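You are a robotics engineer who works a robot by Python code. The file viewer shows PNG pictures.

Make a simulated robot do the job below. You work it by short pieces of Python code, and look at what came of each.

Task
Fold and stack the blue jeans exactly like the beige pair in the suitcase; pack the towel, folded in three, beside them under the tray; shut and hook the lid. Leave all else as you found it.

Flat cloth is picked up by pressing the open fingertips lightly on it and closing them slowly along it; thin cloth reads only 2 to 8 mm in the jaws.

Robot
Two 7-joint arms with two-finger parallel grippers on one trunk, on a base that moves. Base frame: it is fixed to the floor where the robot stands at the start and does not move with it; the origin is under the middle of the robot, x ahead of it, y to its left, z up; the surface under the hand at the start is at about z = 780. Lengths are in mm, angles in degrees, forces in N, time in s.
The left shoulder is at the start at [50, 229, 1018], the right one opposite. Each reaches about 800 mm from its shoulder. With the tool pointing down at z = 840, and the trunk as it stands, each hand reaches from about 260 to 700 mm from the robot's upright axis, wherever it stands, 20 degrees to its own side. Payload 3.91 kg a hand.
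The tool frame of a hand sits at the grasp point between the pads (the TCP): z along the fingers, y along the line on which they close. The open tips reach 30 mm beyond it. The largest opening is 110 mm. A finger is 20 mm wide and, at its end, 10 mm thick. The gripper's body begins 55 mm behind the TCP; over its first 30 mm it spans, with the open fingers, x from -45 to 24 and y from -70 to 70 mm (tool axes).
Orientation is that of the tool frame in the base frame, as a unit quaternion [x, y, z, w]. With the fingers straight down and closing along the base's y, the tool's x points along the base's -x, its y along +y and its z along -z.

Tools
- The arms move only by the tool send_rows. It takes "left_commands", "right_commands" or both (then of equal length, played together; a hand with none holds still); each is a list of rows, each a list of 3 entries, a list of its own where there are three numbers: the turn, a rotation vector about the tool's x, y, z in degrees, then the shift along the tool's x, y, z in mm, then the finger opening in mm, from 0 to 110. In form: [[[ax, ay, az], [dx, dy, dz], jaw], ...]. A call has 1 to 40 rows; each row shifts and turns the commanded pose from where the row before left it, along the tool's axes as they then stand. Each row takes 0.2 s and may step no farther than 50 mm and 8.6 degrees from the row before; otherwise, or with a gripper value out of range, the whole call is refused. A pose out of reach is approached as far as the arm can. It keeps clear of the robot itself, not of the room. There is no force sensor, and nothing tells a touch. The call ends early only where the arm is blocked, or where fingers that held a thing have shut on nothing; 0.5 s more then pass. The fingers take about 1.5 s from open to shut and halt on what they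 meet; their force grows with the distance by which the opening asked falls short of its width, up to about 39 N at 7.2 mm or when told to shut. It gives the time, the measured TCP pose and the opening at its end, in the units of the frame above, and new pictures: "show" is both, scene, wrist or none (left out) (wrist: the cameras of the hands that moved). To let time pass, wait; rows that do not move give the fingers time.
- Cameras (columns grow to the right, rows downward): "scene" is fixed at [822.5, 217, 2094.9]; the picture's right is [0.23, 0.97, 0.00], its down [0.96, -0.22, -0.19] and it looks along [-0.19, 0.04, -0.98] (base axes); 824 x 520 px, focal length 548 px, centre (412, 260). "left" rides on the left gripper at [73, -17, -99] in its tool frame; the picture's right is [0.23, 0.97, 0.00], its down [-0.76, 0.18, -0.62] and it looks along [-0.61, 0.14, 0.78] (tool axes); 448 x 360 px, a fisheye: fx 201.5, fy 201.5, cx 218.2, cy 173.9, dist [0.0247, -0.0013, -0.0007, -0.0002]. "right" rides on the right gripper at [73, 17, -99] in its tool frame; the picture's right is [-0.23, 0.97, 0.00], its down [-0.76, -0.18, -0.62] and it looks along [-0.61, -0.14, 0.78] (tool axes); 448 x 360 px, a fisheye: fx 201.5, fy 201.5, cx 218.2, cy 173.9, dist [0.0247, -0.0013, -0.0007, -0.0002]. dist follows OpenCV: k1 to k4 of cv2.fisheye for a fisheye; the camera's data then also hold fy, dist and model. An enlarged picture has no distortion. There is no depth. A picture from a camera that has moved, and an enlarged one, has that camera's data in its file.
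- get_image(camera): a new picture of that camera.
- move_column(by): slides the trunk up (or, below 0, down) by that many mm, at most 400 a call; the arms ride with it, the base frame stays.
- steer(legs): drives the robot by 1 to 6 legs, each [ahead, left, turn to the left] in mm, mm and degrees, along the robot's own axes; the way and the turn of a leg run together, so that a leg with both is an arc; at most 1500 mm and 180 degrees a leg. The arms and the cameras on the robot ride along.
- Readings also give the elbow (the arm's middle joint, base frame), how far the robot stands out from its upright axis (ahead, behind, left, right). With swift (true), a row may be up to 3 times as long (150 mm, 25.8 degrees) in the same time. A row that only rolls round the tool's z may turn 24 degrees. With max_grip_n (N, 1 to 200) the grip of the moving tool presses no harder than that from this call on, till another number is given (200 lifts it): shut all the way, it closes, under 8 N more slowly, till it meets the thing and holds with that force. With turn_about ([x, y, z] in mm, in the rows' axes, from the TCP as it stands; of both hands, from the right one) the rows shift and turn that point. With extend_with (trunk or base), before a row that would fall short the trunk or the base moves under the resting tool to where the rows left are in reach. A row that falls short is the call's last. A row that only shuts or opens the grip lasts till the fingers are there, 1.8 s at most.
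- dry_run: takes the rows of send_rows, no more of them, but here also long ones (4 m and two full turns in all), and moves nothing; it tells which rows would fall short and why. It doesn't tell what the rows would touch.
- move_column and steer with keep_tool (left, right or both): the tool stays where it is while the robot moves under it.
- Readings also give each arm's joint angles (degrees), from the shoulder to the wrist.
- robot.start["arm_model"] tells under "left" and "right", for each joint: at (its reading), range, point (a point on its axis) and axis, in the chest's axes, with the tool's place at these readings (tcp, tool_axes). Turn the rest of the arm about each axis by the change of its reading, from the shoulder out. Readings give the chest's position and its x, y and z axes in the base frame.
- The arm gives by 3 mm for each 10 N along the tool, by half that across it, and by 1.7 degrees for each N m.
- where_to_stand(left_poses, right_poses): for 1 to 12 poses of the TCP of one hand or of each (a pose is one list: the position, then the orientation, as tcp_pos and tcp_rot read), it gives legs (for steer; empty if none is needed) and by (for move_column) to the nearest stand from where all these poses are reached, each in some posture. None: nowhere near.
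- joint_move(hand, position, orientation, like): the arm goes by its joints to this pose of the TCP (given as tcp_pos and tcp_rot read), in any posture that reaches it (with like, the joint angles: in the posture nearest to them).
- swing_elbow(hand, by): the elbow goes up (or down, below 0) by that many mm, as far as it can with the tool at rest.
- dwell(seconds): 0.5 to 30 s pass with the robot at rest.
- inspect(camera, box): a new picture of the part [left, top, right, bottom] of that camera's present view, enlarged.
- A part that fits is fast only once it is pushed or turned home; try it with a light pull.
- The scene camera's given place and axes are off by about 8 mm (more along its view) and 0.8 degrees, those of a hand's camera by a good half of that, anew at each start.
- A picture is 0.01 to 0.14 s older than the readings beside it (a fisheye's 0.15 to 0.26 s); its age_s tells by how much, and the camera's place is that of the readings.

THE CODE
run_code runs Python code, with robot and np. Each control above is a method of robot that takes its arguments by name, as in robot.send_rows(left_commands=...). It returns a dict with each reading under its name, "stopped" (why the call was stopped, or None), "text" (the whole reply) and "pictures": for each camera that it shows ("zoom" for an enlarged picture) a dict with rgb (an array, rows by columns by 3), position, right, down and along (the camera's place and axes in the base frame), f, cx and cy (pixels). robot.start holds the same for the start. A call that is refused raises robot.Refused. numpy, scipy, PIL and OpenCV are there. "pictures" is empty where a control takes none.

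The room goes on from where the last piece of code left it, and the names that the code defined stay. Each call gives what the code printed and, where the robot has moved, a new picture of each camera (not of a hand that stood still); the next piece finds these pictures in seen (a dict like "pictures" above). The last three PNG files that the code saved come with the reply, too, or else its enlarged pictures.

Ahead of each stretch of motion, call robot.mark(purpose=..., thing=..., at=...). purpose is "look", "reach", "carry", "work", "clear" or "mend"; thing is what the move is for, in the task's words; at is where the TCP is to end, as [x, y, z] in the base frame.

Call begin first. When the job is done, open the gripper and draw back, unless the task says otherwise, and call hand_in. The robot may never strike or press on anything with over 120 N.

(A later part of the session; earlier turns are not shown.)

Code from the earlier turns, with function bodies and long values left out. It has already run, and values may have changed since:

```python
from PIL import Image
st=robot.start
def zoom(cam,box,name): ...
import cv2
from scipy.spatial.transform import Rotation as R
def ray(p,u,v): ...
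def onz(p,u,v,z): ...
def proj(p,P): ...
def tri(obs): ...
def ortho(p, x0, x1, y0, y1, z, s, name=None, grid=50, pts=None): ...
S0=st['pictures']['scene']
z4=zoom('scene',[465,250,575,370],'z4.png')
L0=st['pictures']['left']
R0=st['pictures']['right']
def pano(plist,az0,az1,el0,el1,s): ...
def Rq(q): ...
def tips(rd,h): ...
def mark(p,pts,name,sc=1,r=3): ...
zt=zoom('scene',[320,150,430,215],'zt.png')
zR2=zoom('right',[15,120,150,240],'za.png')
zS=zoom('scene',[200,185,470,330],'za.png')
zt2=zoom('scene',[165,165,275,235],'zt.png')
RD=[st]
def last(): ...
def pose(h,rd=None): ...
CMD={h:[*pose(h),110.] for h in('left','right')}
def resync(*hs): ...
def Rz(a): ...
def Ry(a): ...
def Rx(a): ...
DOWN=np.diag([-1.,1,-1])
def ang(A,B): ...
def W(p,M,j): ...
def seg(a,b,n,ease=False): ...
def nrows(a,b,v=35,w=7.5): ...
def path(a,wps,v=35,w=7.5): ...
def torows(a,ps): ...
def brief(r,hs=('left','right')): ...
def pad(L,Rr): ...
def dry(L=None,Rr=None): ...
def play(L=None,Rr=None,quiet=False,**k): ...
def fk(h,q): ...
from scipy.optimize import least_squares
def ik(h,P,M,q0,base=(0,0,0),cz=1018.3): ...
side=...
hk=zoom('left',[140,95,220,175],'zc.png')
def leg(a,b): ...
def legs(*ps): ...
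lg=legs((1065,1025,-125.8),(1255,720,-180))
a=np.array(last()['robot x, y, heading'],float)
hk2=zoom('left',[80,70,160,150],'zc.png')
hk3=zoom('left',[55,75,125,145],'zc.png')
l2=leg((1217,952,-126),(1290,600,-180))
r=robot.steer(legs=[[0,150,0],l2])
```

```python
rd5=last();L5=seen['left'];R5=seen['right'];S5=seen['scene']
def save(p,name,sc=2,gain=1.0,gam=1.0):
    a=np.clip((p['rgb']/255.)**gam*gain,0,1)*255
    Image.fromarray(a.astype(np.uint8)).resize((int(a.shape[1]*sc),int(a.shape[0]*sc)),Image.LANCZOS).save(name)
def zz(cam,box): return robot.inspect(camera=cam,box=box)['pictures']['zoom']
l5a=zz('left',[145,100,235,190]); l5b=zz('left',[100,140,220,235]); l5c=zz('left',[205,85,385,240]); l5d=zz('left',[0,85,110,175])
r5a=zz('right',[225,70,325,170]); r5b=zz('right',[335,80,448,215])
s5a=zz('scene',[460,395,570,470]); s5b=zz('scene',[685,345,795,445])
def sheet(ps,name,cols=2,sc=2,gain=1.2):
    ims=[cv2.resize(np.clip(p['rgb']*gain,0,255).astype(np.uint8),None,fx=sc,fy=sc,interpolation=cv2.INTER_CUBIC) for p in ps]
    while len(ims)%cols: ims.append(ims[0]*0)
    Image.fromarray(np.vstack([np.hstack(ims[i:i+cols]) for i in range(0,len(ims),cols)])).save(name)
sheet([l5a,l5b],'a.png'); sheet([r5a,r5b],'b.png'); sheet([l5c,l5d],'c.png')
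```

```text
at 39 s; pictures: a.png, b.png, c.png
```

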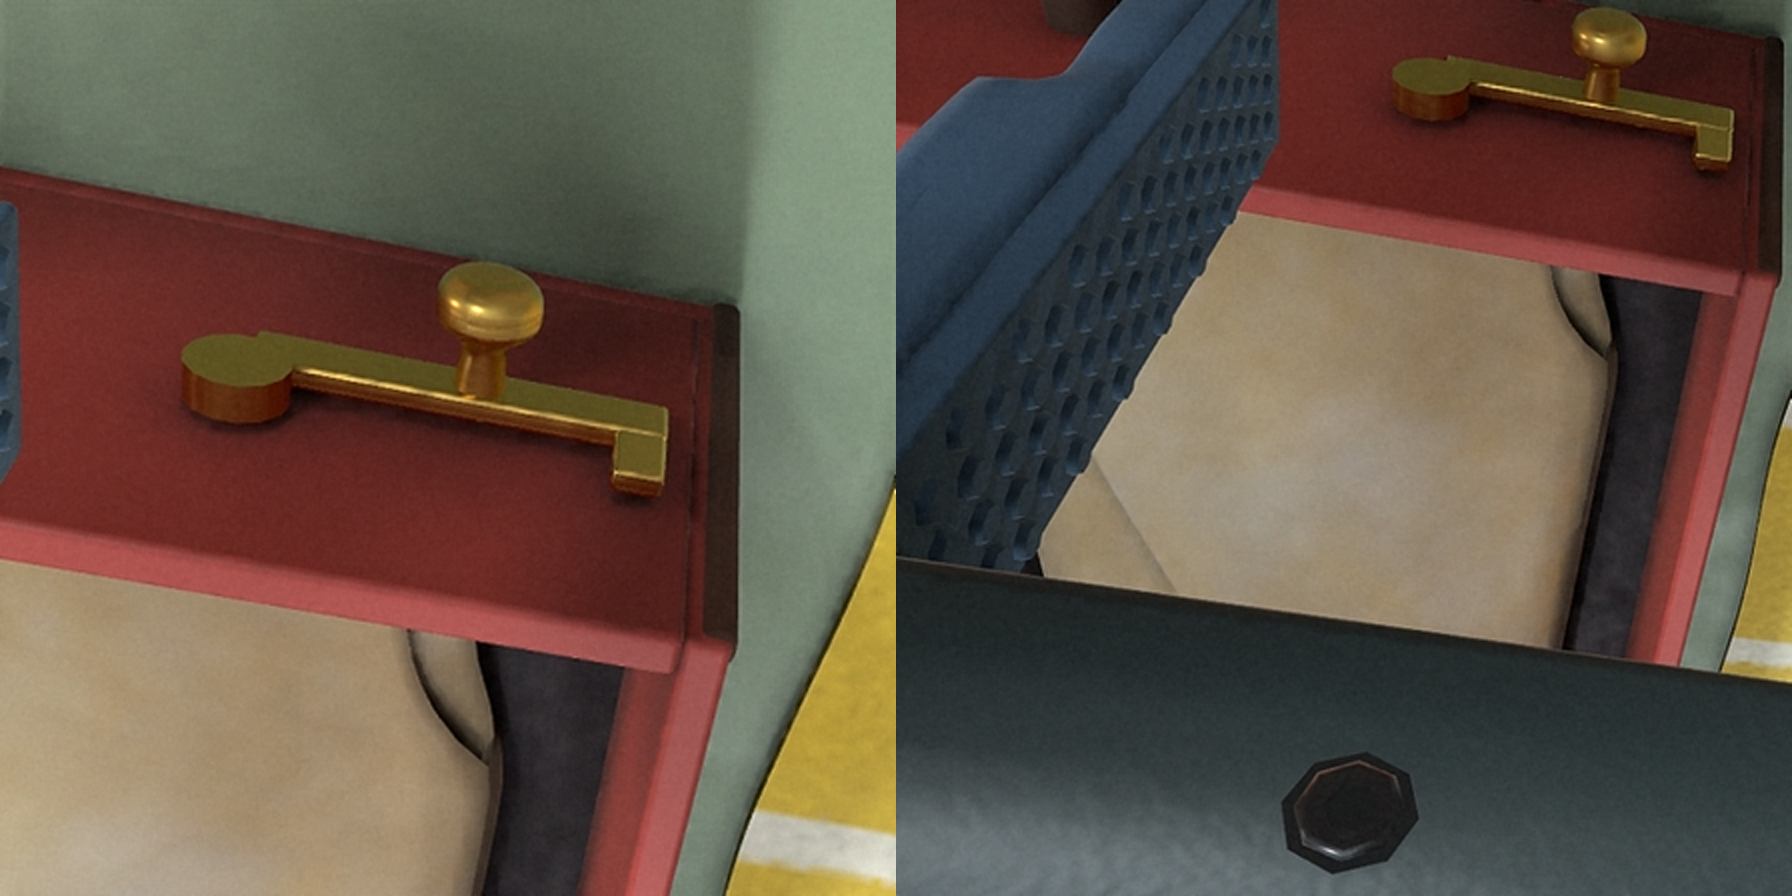

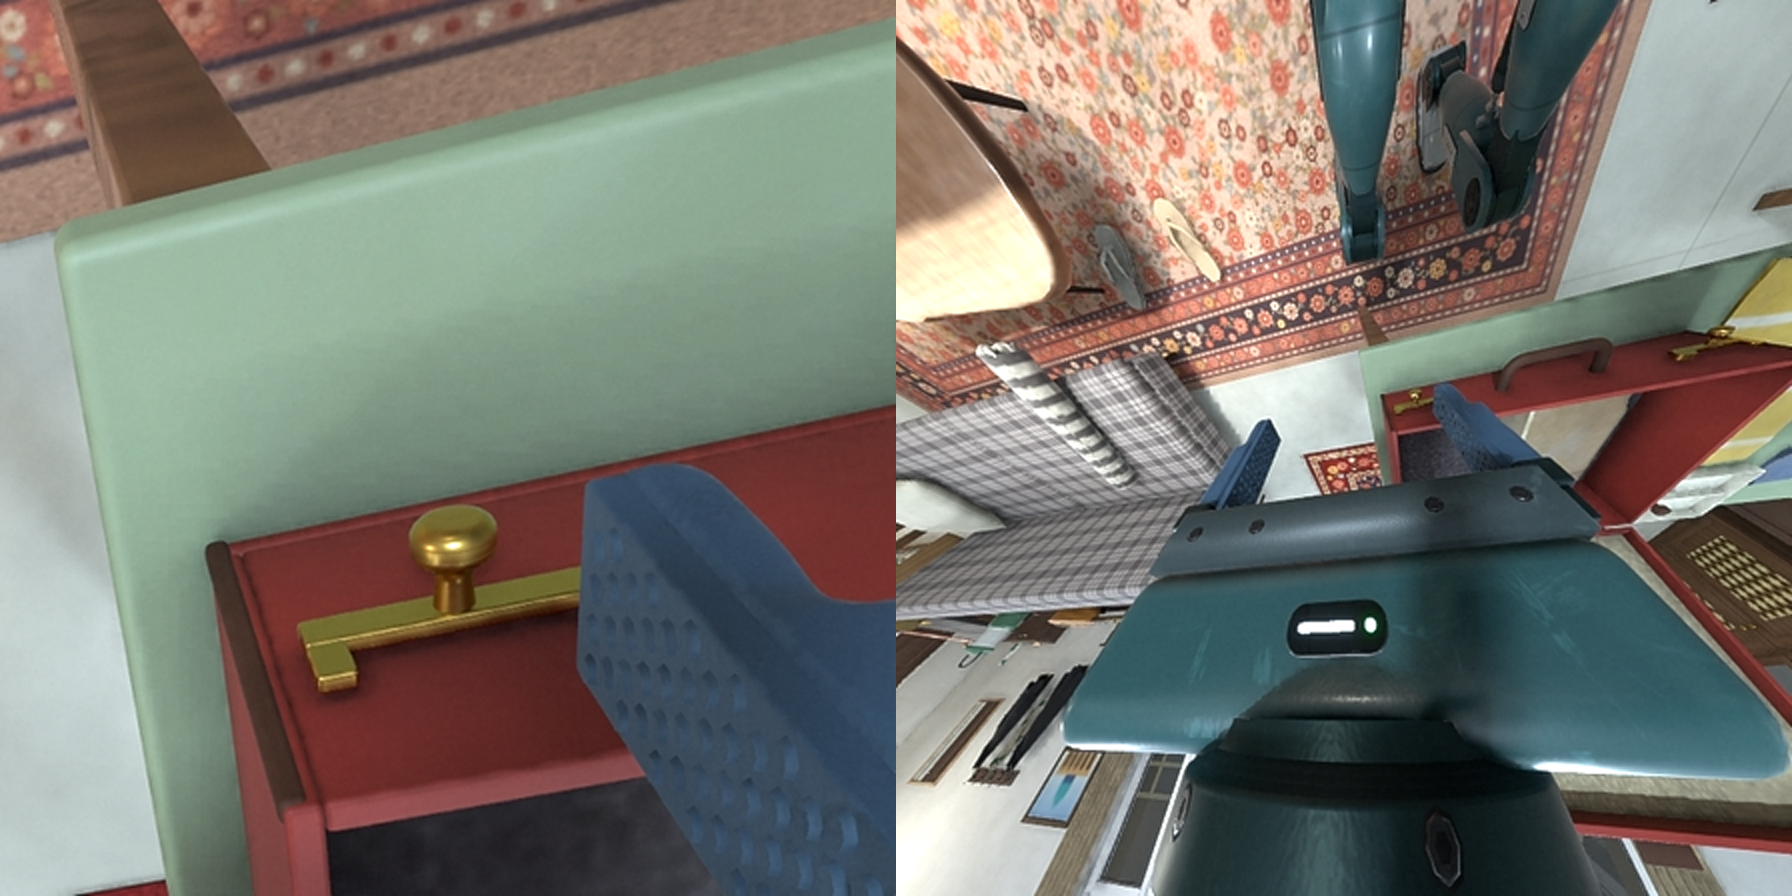

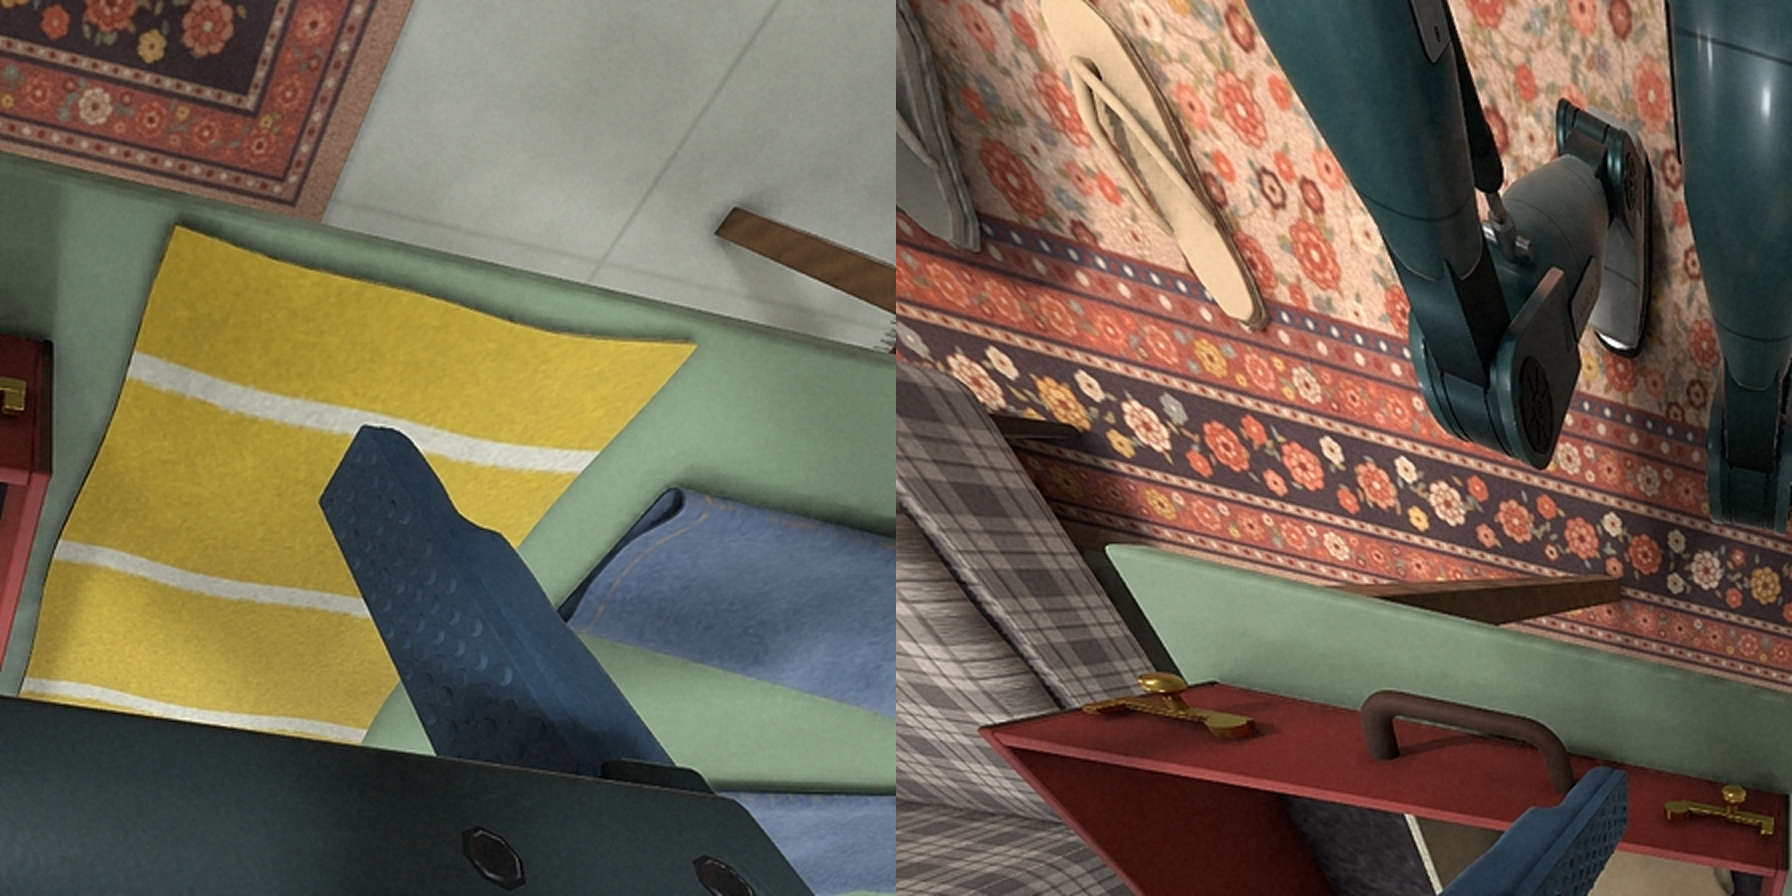

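```python
s5c=zz('scene',[455,355,545,412]); s5d=zz('scene',[600,325,690,382]); s5e=zz('scene',[320,400,410,457])
sheet([s5a,s5b,s5c,s5d],'a.png',sc=1,gain=1.3)
sheet([s5e,zz('scene',[440,225,530,282])],'b.png',sc=1,gain=1.3)
s5f=zz('scene',[440,225,530,282])
print([proj(s5a,t) for t in tips(rd5,'left')],[proj(s5b,t) for t in tips(rd5,'right')])
sheet([hk,hk2,hk3,side[0]],'c.png',sc=2,gain=1.3)
```

```text
[array([550.00225342, 179.49496146]), array([138.11992136, 273.76687317])] [array([458.31021848, 142.62383362]), array([159.25487838, 211.66302842])]
at 39 s; pictures: a.png, b.png, c.png
```

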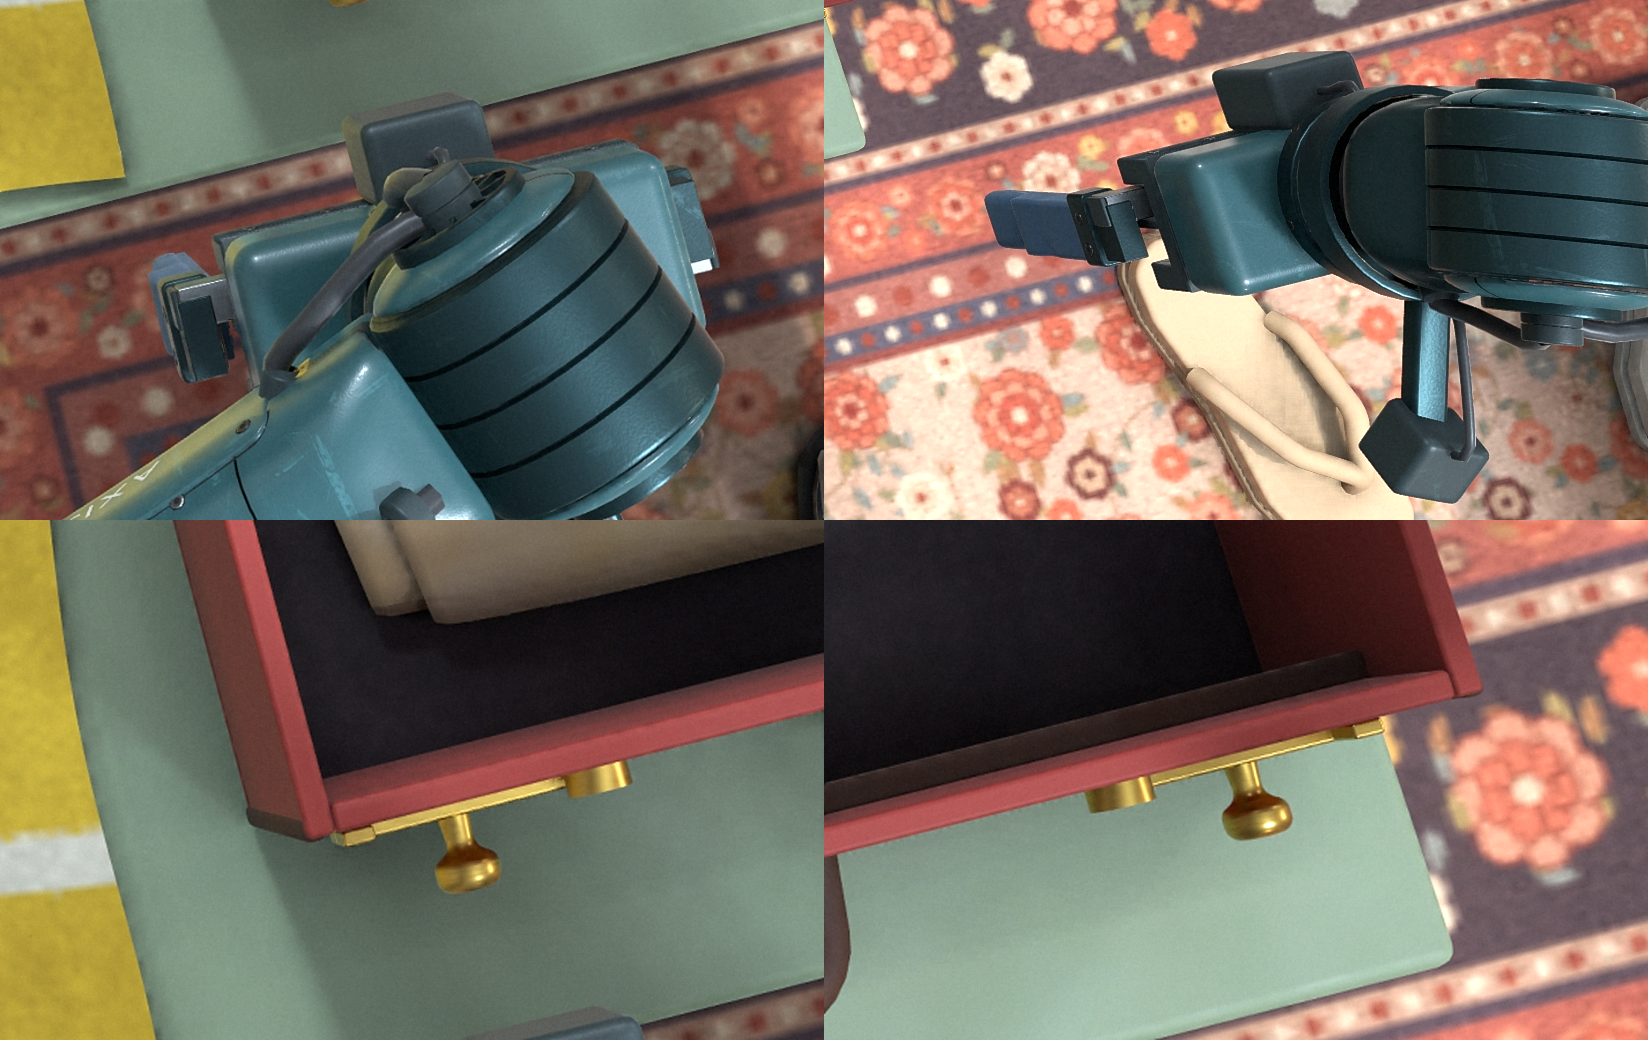

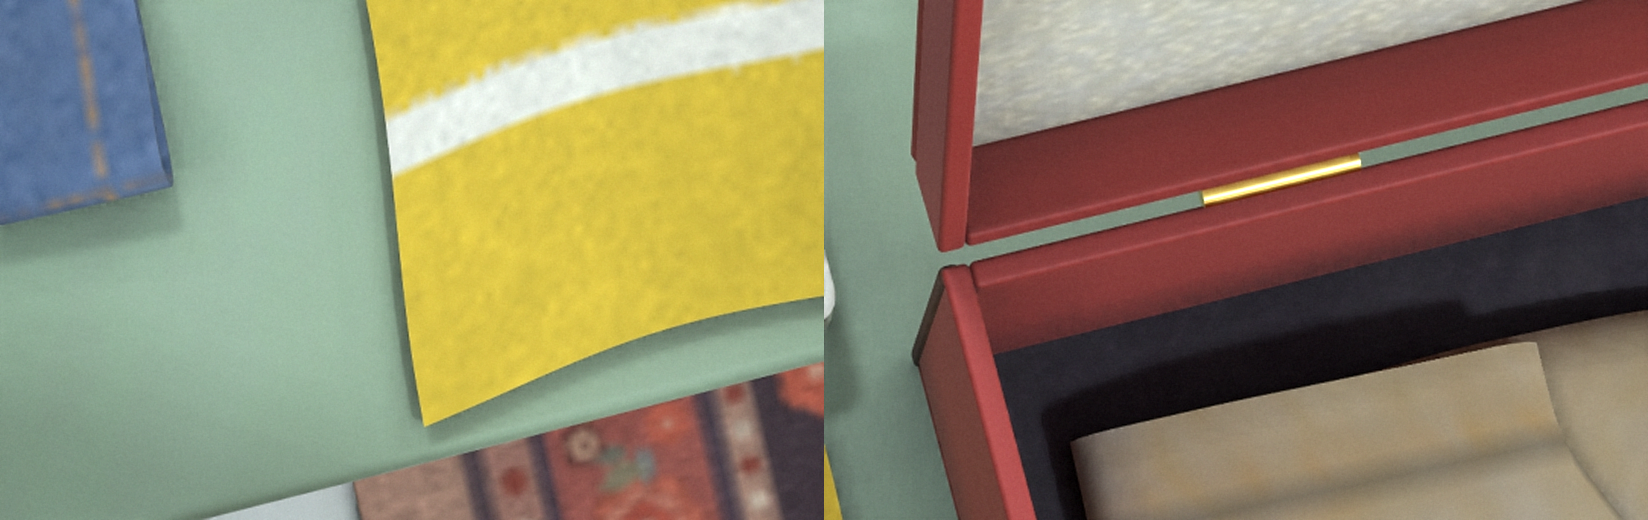

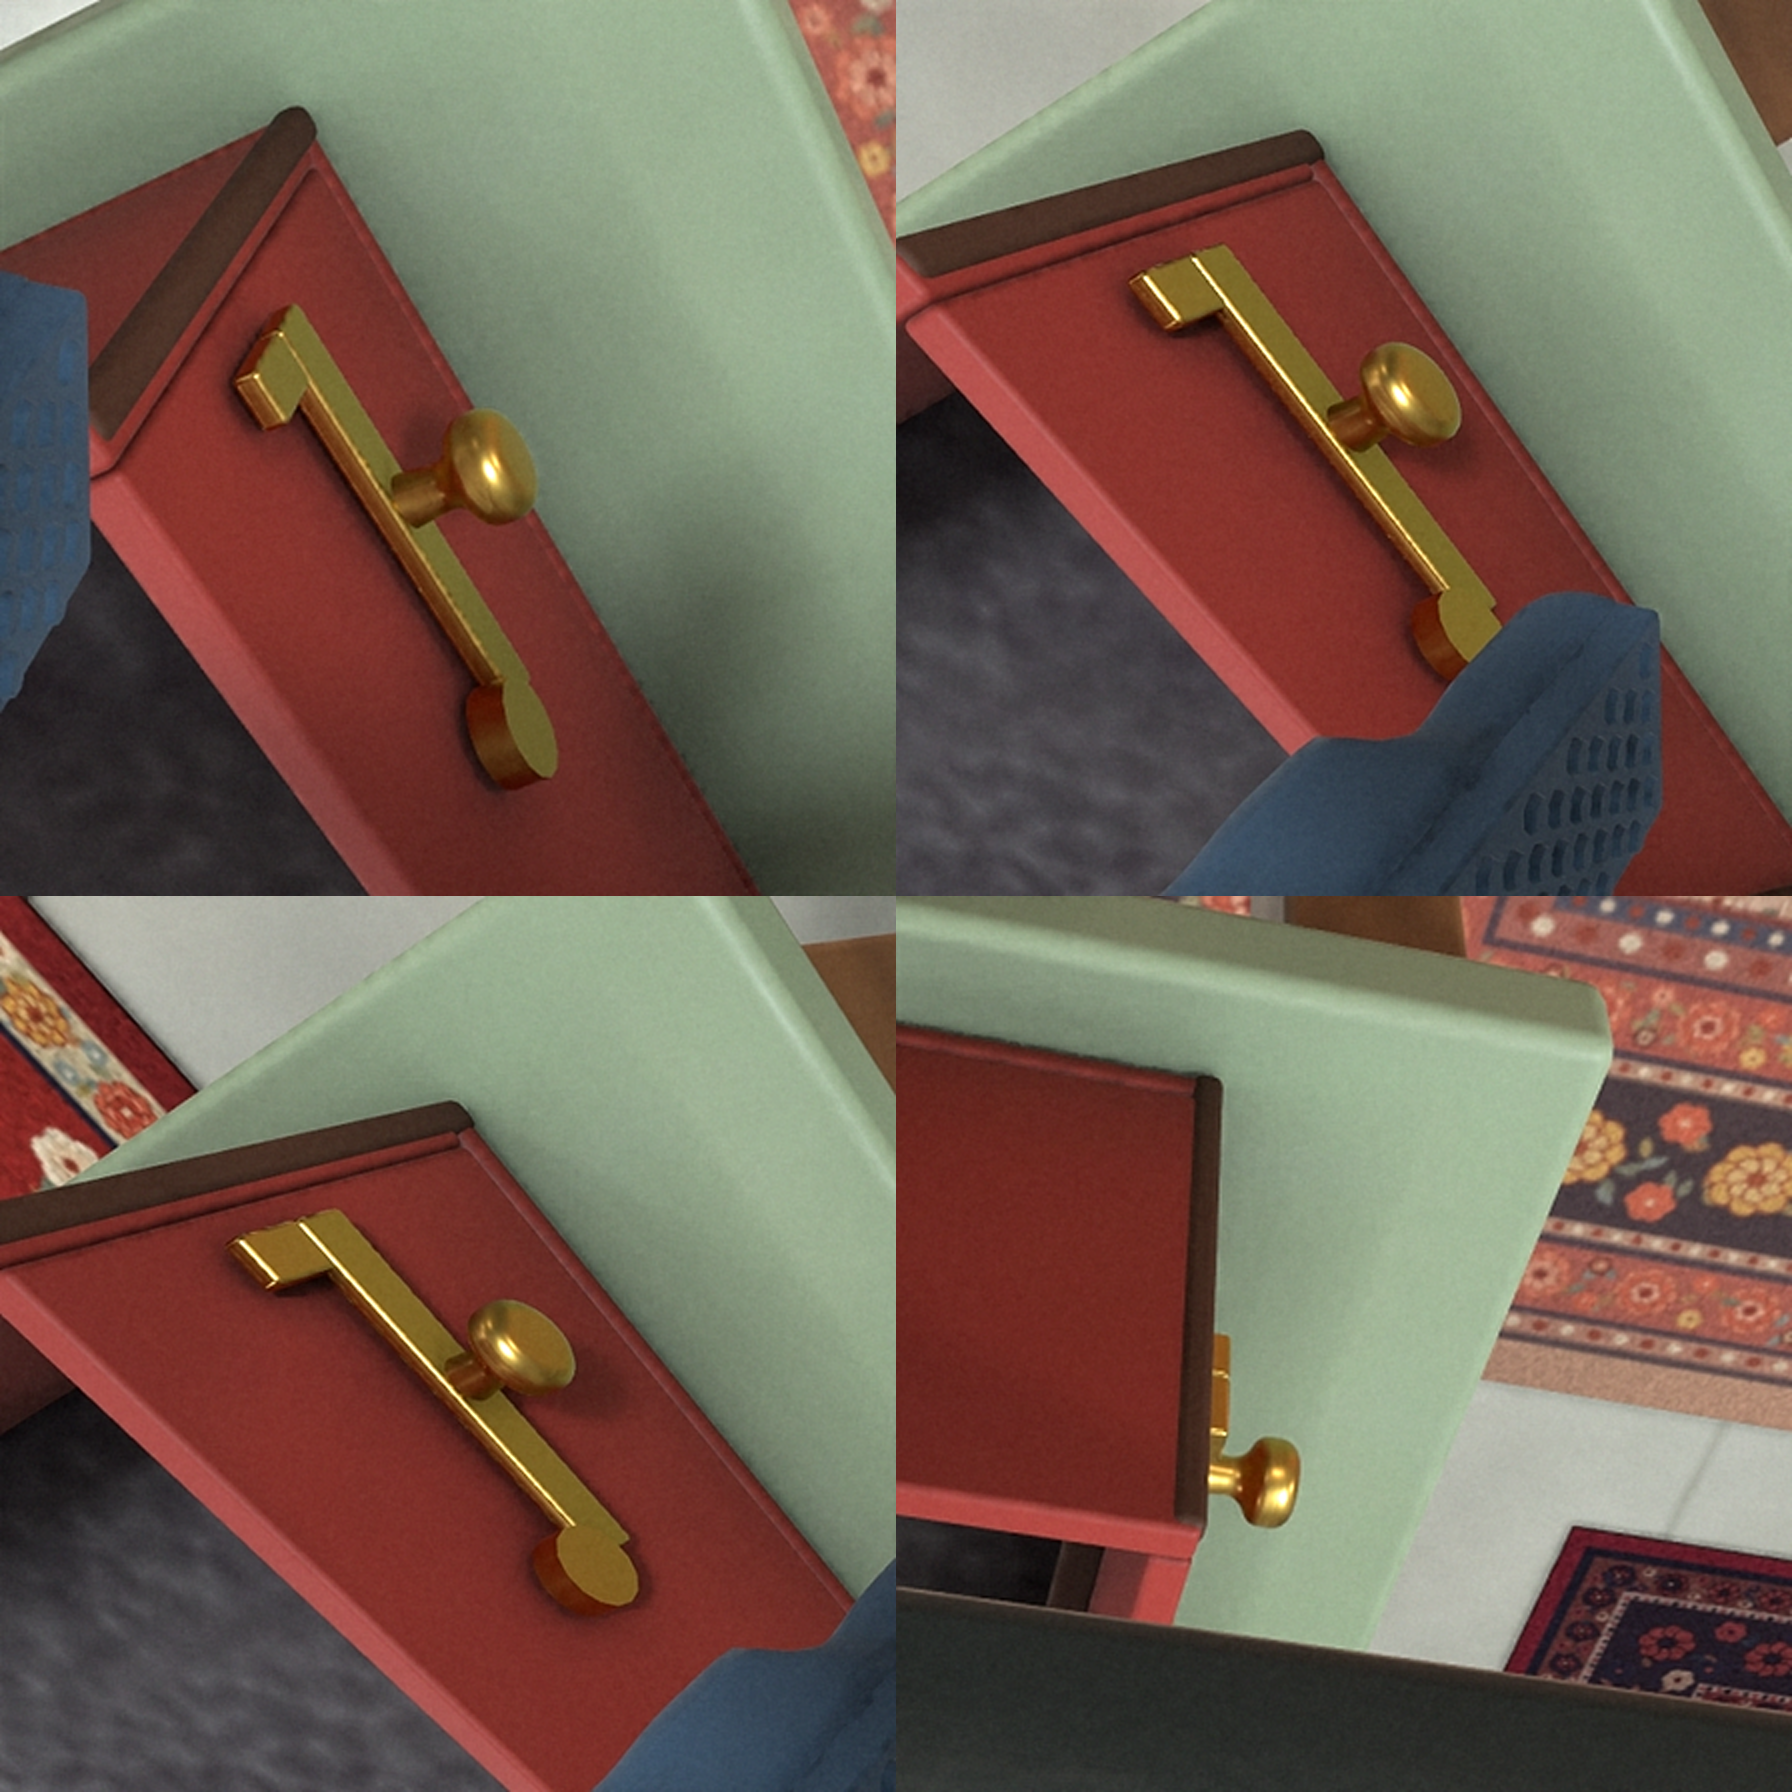

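```python
def corr(p,d):
    q=dict(p);A=np.stack([p['right'],p['down'],p['along']],1);U,_,V=np.linalg.svd(A);A=U@V
    q['position']=np.array(p['position'])+A@d[3:6]
    B=A@R.from_rotvec(np.radians(d[:3])).as_matrix()
    q['right'],q['down'],q['along']=B.T
    return q
def o2px(p,u,v,x0=380,y0=-250,s=1.8):
    return tuple(proj(p,[x0+v/s,y0+u/s,780]))
h2=lambda u,v,c=0,r=0:((u-896*c)/2-.25,(v-896*r)/2-.25)
OBS={
'KB':[('s',s5d,433,297),('l',hk,*h2(490,467)),('l',hk2,*h2(1410,394,1)),('l',hk3,*h2(522,1347,0,1)),('l',side[0],*h2(1275,1483,1,1)),('r',r5a,*h2(453,538)),('l',l5d,*h2(1162,685,1))],
'KA':[('s',s5c,467,351),('l',l5a,*h2(491,300)),('r',r5b,*h2(1719,332,1))],
'PB':[('s',s5d,298,285),('l',hk,*h2(530,728)),('l',hk3,*h2(596,1566,0,1))],
'PA':[('s',s5c,601,271),('l',l5a,*h2(237,360))],
'CB':[('s',s5d,657,169),('r',r5a,*h2(286,818)),('l',side[0],*h2(1200,1530,1,1))],
'CA':[('s',s5c,310,319),('l',l5a,*h2(728,655))],
'CAb':[('s',s5c,249,298),('l',l5a,*h2(735,310))],
'TA':[('s',s5a,124,178),('l',l5c,*h2(177,227))],
'TB':[('s',s5e,425,427),('l',l5c,*h2(697,345))],
'TC':[('s',s5d,625,438),('r',r5a,*h2(66,262)),('l',side[0],*h2(1607,1058,1,1))],
'knob':[('s',zS,*o2px(zS,806,218)),('r',R0,*o2px(R0,903,853-576)),('l',L0,*o2px(L0,795,1440-1152))],
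'shadow':[('s',zS,*o2px(zS,765,172)),('r',R0,*o2px(R0,783,735-576)),('l',L0,*o2px(L0,770,1308-1152))],
'tabR':[('s',S0,*o2px(S0,106,76,380,-750,1.4)),('r',zR2,*o2px(zR2,884-770,31,380,-750,1.4))],
'stripe':[('s',zS,*o2px(zS,1050,511)),('r',R0,*o2px(R0,1062,1096-576)),('l',L0,*o2px(L0,1060,1672-1152))],
}
def tp(rd,h,v):
    P,M=pose(h,rd);return P+M@np.array(v,float)
FIX=[(zt,290,366,tp(st,'left',[-7,-60,30])),(zt,686,275,tp(st,'left',[-7,60,30])),(zt2,255,424,tp(st,'right',[-7,-60,30])),(zt2,683,322,tp(st,'right',[-7,60,30])),(s5b,167,220,tp(rd5,'right',[0,63,30]))]
CAL={'s':np.zeros(6),'l':np.zeros(6),'r':np.zeros(6)}
def ba(ztab=None):
    names=list(OBS);X0=[tri([(corr(p,CAL[c]),u,v) for c,p,u,v in OBS[n]])[0] for n in names]
    def rres(p,u,v,X):
        o,d=ray(p,u,v);return np.cross(X-o,d)
    def f(x,pr=False):
        C={'s':x[:6],'l':x[6:12],'r':x[12:18]};X=x[18:].reshape(-1,3);o=[]
        o+=[C['s']/[.8,.8,.8,6,6,12],C['l']/[.35,.35,.35,3,3,3],C['r']/[.35,.35,.35,3,3,3]]
        for n,Xi in zip(names,X):
            es=[rres(corr(p,C[c]),u,v,Xi) for c,p,u,v in OBS[n]]
            o+=[e/(0.7 if ob[0]=='s' else 2.0) for e,ob in zip(es,OBS[n])]
            if pr: print(n,Xi.round(1),[round(float(np.linalg.norm(e)),1) for e in es])
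        for p,u,v,P in FIX:
            e=rres(corr(p,C['s']),u,v,P);o.append(e/2.5)
            if pr: print('fix',e.round(1))
        return np.concatenate(o)
    s=least_squares(f,np.r_[CAL['s'],CAL['l'],CAL['r'],np.ravel(X0)],loss='soft_l1')
    f(s.x,True);CAL.update(s=s.x[:6],l=s.x[6:12],r=s.x[12:18]);print({k:v.round(2) for k,v in CAL.items()})
    return dict(zip(names,s.x[18:].reshape(-1,3)))
PT=ba()
cs=lambda p:corr(p,CAL['s']);cl=lambda p:corr(p,CAL['l']);cr=lambda p:corr(p,CAL['r'])
```

```text
KB [918.9 728.8 847.9] [0.1, 0.4, 0.7, 0.6, 1.2, 2.0, 1.7]
KA [917.8 399.1 848.3] [0.0, 1.3, 1.2]
PB [907.2 693.8 858. ] [0.1, 0.3, 0.7]
PA [906.7 434.3 858.1] [0.1, 0.5]
CB [899.2 770.2 896.6] [0.0, 0.4, 0.7]
CA [897.9 358.  898.5] [0.1, 0.6]
CAb [896.5 357.5 787.9] [0.1, 0.6]
TA [962.3 317.6 796.7] [0.0, 0.3]
TB [959.4  66.  793.4] [0.2, 1.3]
TC [969.6 790.2 786.8] [0.0, 0.6, 0.6]
knob [501.2 196.3 837. ] [0.1, 0.9, 1.3]
shadow [464.4 173.6 792.8] [0.3, 1.0, 2.0]
tabR [ 406.2 -682.5  780.8] [0.1, 1.1]
stripe [655.  327.8 793.6] [0.4, 3.5, 1.0]
fix [-2.3 -1.8  0.8]
fix [-0.3 -3.1 -0.1]
fix [-1.9 -0.5  0.9]
fix [ 1.1 -0.1 -0.4]
fix [-1.9 -1.1 -0.8]
{'s': array([ 0.22, -0.09,  0.88, -3.45, -5.88, -5.34]), 'l': array([-0.04, -0.5 , -0.01, -3.3 ,  1.94,  3.51]), 'r': array([-0.16, -0.06, -0.38, -0.95,  2.36, -1.99])}
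at 39 s; pictures: none, as the robot has not moved
```

```python
zj=zz('scene',[30,250,350,480])
ortho(cs(zj),480,930,-680,60,797,2.2,'a.png',grid=50)
zb_=zz('scene',[445,215,680,395])
p=cs(zb_);p['rgb']=np.clip(p['rgb']*1.5,0,255).astype(np.uint8)
ortho(p,570,930,340,800,835,3,'b.png',grid=20)
ortho(p,570,930,340,800,897,3,'c.png',grid=20)
# beige height from the crotch notch and hem corner
print(tri([(cs(z4),522/2,805/2),(cl(l5a),*h2(490,762))]))
print(tri([(cs(z4),1110/2,668/2),(cl(l5b),*h2(1095,455,1))]))
```

```text
(array([798.81164178, 388.27232606, 811.71188107]), [0.5, 0.5])
(array([799.3704838 , 520.31816013, 879.86432495]), [14.3, 14.3])
at 39 s; pictures: a.png, b.png, c.png
```

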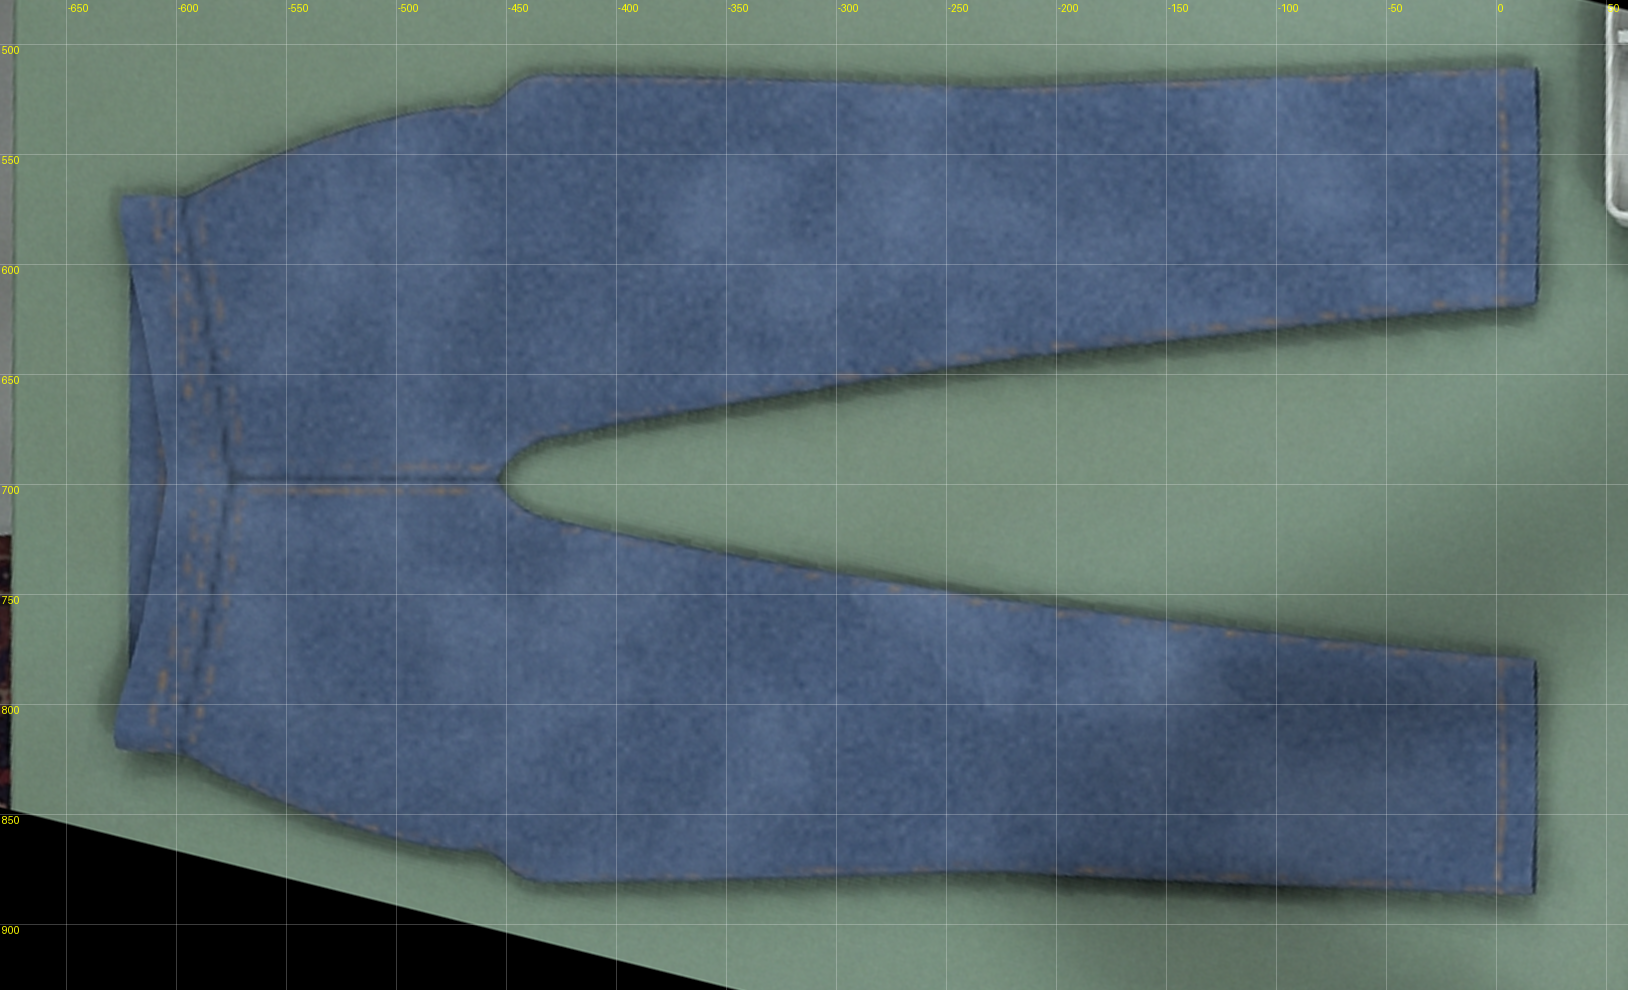

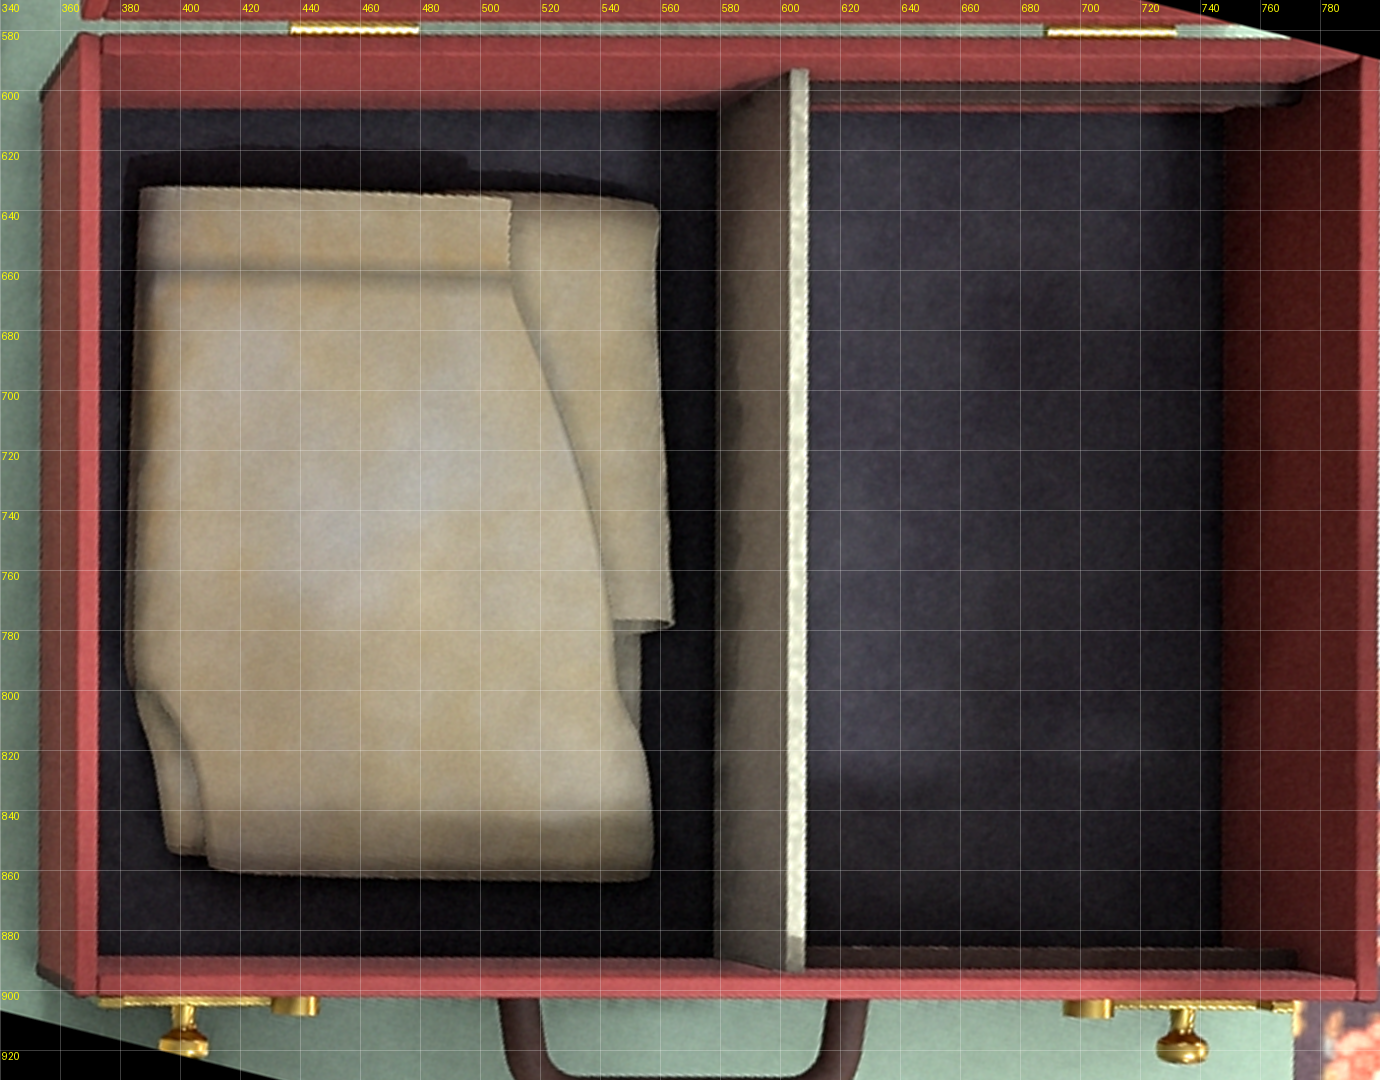

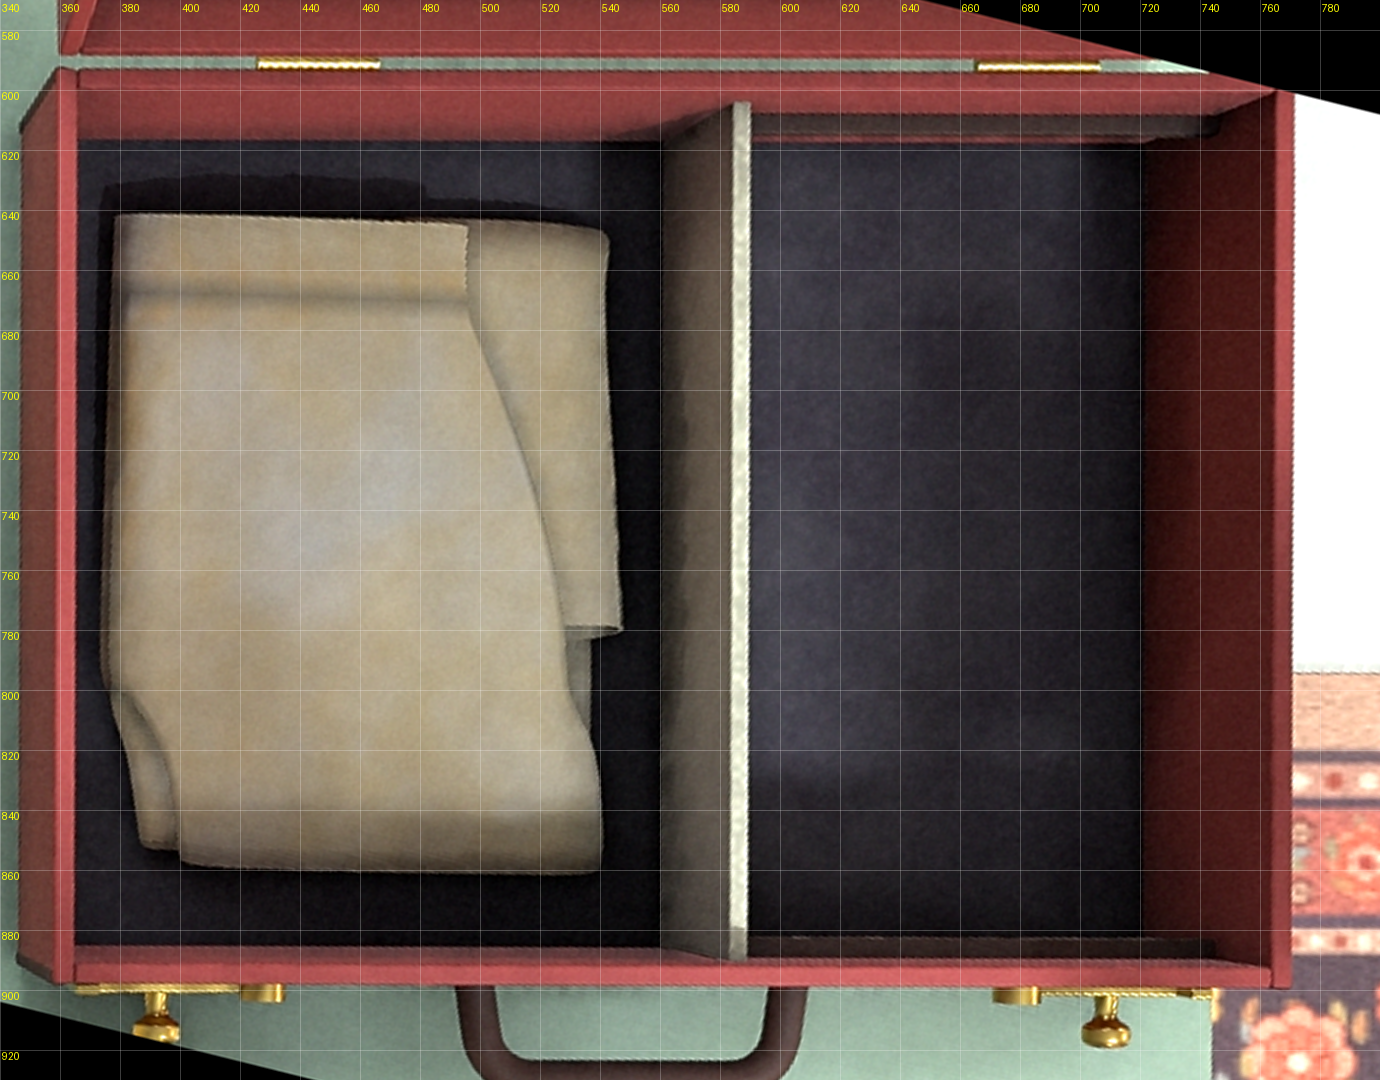

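```python
robot.mark(purpose='reach',thing='blue jeans',at=[830,-85,1010])
lg=legs((1140,-305,180));print(lg)
r=robot.steer(legs=lg);RD.append(r);print(r['text']);resync()
```

```text
[[145.7, 900.9, 0.6]]
time: 46.9
left_tcp_pos: [827.7, -543.1, 1009.8]
left_tcp_rot: [1.0, 0.0, -0.002, 0.0]
left_gripper_width: 109.9
left_joint angles: [123.8, 61.2, -88.7, 125.2, 121.8, -105.0, 68.5]
left_elbow: [949.0, -803.9, 1111.9]
right_tcp_pos: [828.8, -102.8, 1010.3]
right_tcp_rot: [1.0, 0.001, -0.002, -0.001]
right_gripper_width: 109.9
right_joint angles: [126.0, 57.4, -91.1, 125.1, -57.0, 102.2, -109.1]
right_elbow: [940.2, 165.9, 1126.0]
trunk travel left (down, up): [-238.0, 265.0]
robot x, y, heading: [1134.9, -316.4, 180.0]
stands out: [360.0, 300.0, 550.0, 540.0]
chest position: [1138.1, -313.5, 1018.3]
chest axes: [[-1.0, 0.0019, 0.0], [-0.0019, -1.0, 0.0003], [0.0, 0.0003, 1.0]]
at 47 s; pictures: scene, right, left
```

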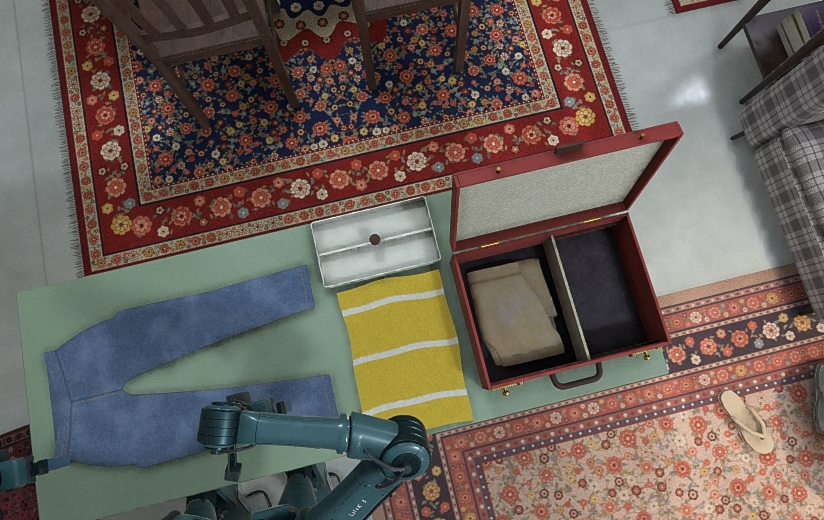

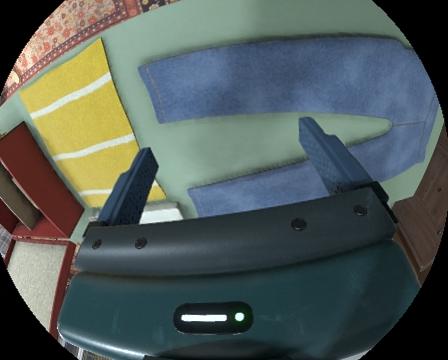

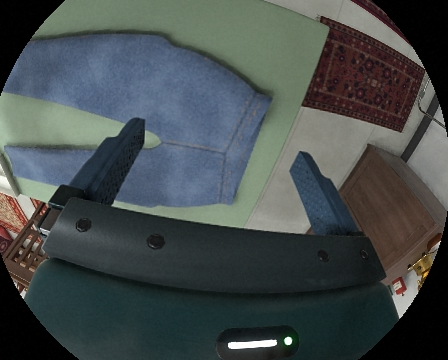

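```python
M90=Rz(90)@DOWN
robot.mark(purpose='reach',thing='blue jeans, outer seam of the far leg',at=[522,-40,817])
n=12
def curve(a,b,n,mid=None,ease=True):
    ps=seg(a,b,n,ease)
    if mid is not None:
        for i,p in enumerate(ps):
            t=(i+1)/n
            if ease: t=0.5*t+0.5*(3*t*t-2*t**3)
            p[0]=p[0]+4*t*(1-t)*np.array(mid,float)
    return ps
L=curve(CMD['left'],W([574,-580,855],M90,42),14,[-15,0,25]);Rr=curve(CMD['right'],W([522,-40,855],M90,42),14,[-15,0,25])
dry(L,Rr)
dry(L+seg(L[-1],W([574,-580,812],M90,42),2),Rr+seg(Rr[-1],W([515,-40,812],M90,42),2))
r=play(L,Rr)
```

```text
every row is in reach
every row is in reach
t 50.3 stopped None base [1134.9, -316.5, 180.0] chest [1138.3, -313.8, 1017.7]
left [ 574.3 -579.5  855. ] err [0.3 0.5 0. ] aerr 0.3 jaw 42.0 elb [837.1, -724.2, 1042.0] q [95.8, 39.6, -94.8, 72.1, 94.8, -90.6, -57.4]
right [522.6 -40.8 854. ] err [ 0.6 -0.8 -1. ] aerr 0.2 jaw 42.2 elb [809.8, 46.0, 1062.1] q [100.3, 28.2, -108.2, 50.8, -74.5, 85.6, -69.6]
at 50 s; pictures: scene, right, left
```

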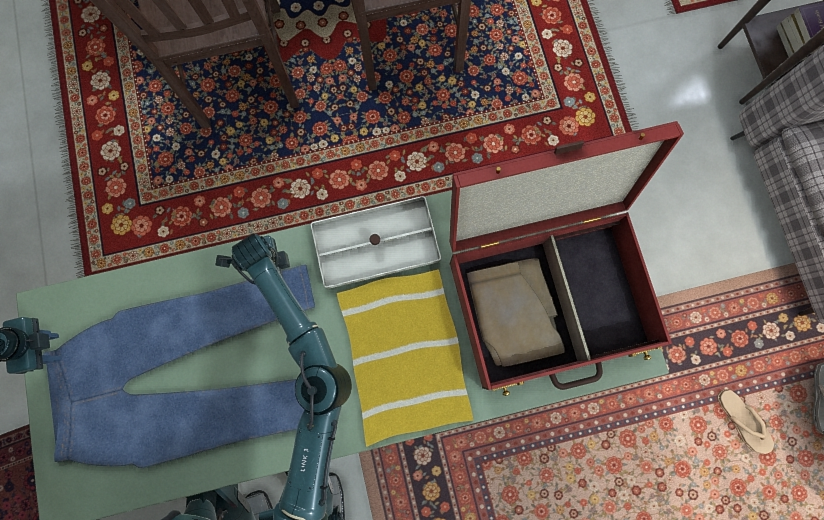

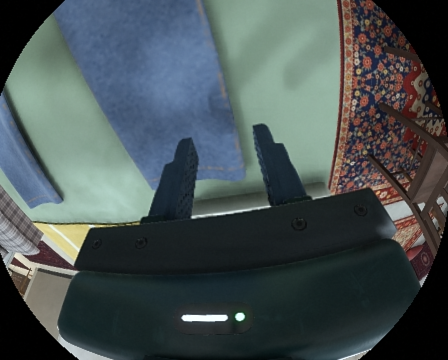

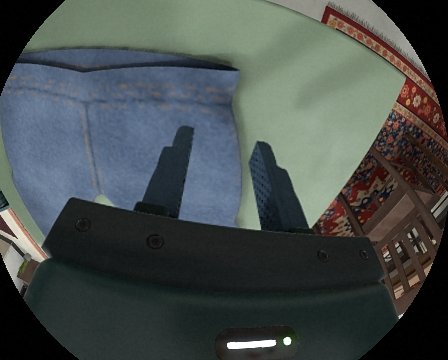

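```python
def foot(rd,h,z):
    P,M=pose(h,rd);w=rd[h+'_gripper_width'];o=[]
    for s in(-1,1):
        for dx in(-7,7):
            q=P+M@np.array([dx,s*w/2,30]);q[2]=z;o.append(q)
    return o
L6=seen['left'];R6=seen['right'];rd6=last()
a=ortho(cl(L6),500,680,-660,-480,797,4.5,grid=20,pts=foot(rd6,'left',797));b=ortho(cr(R6),460,640,-130,50,797,4.5,grid=20,pts=foot(rd6,'right',797))
Image.fromarray(np.hstack([np.array(a),np.array(b)])).save('a.png')
l6=zz('left',[150,45,300,195]);r6=zz('right',[150,70,300,220])
for p,h,c in((l6,'left',cl),(r6,'right',cr)):
    P,M=pose(h);w=last()[h+'_gripper_width']
    mark(c(p),[P+M@np.array([dx,s*w/2,30]) for s in(-1,1) for dx in(-7,7)],h+'.png',2)
```

```text
at 50 s; pictures: a.png, left.png, right.png
```

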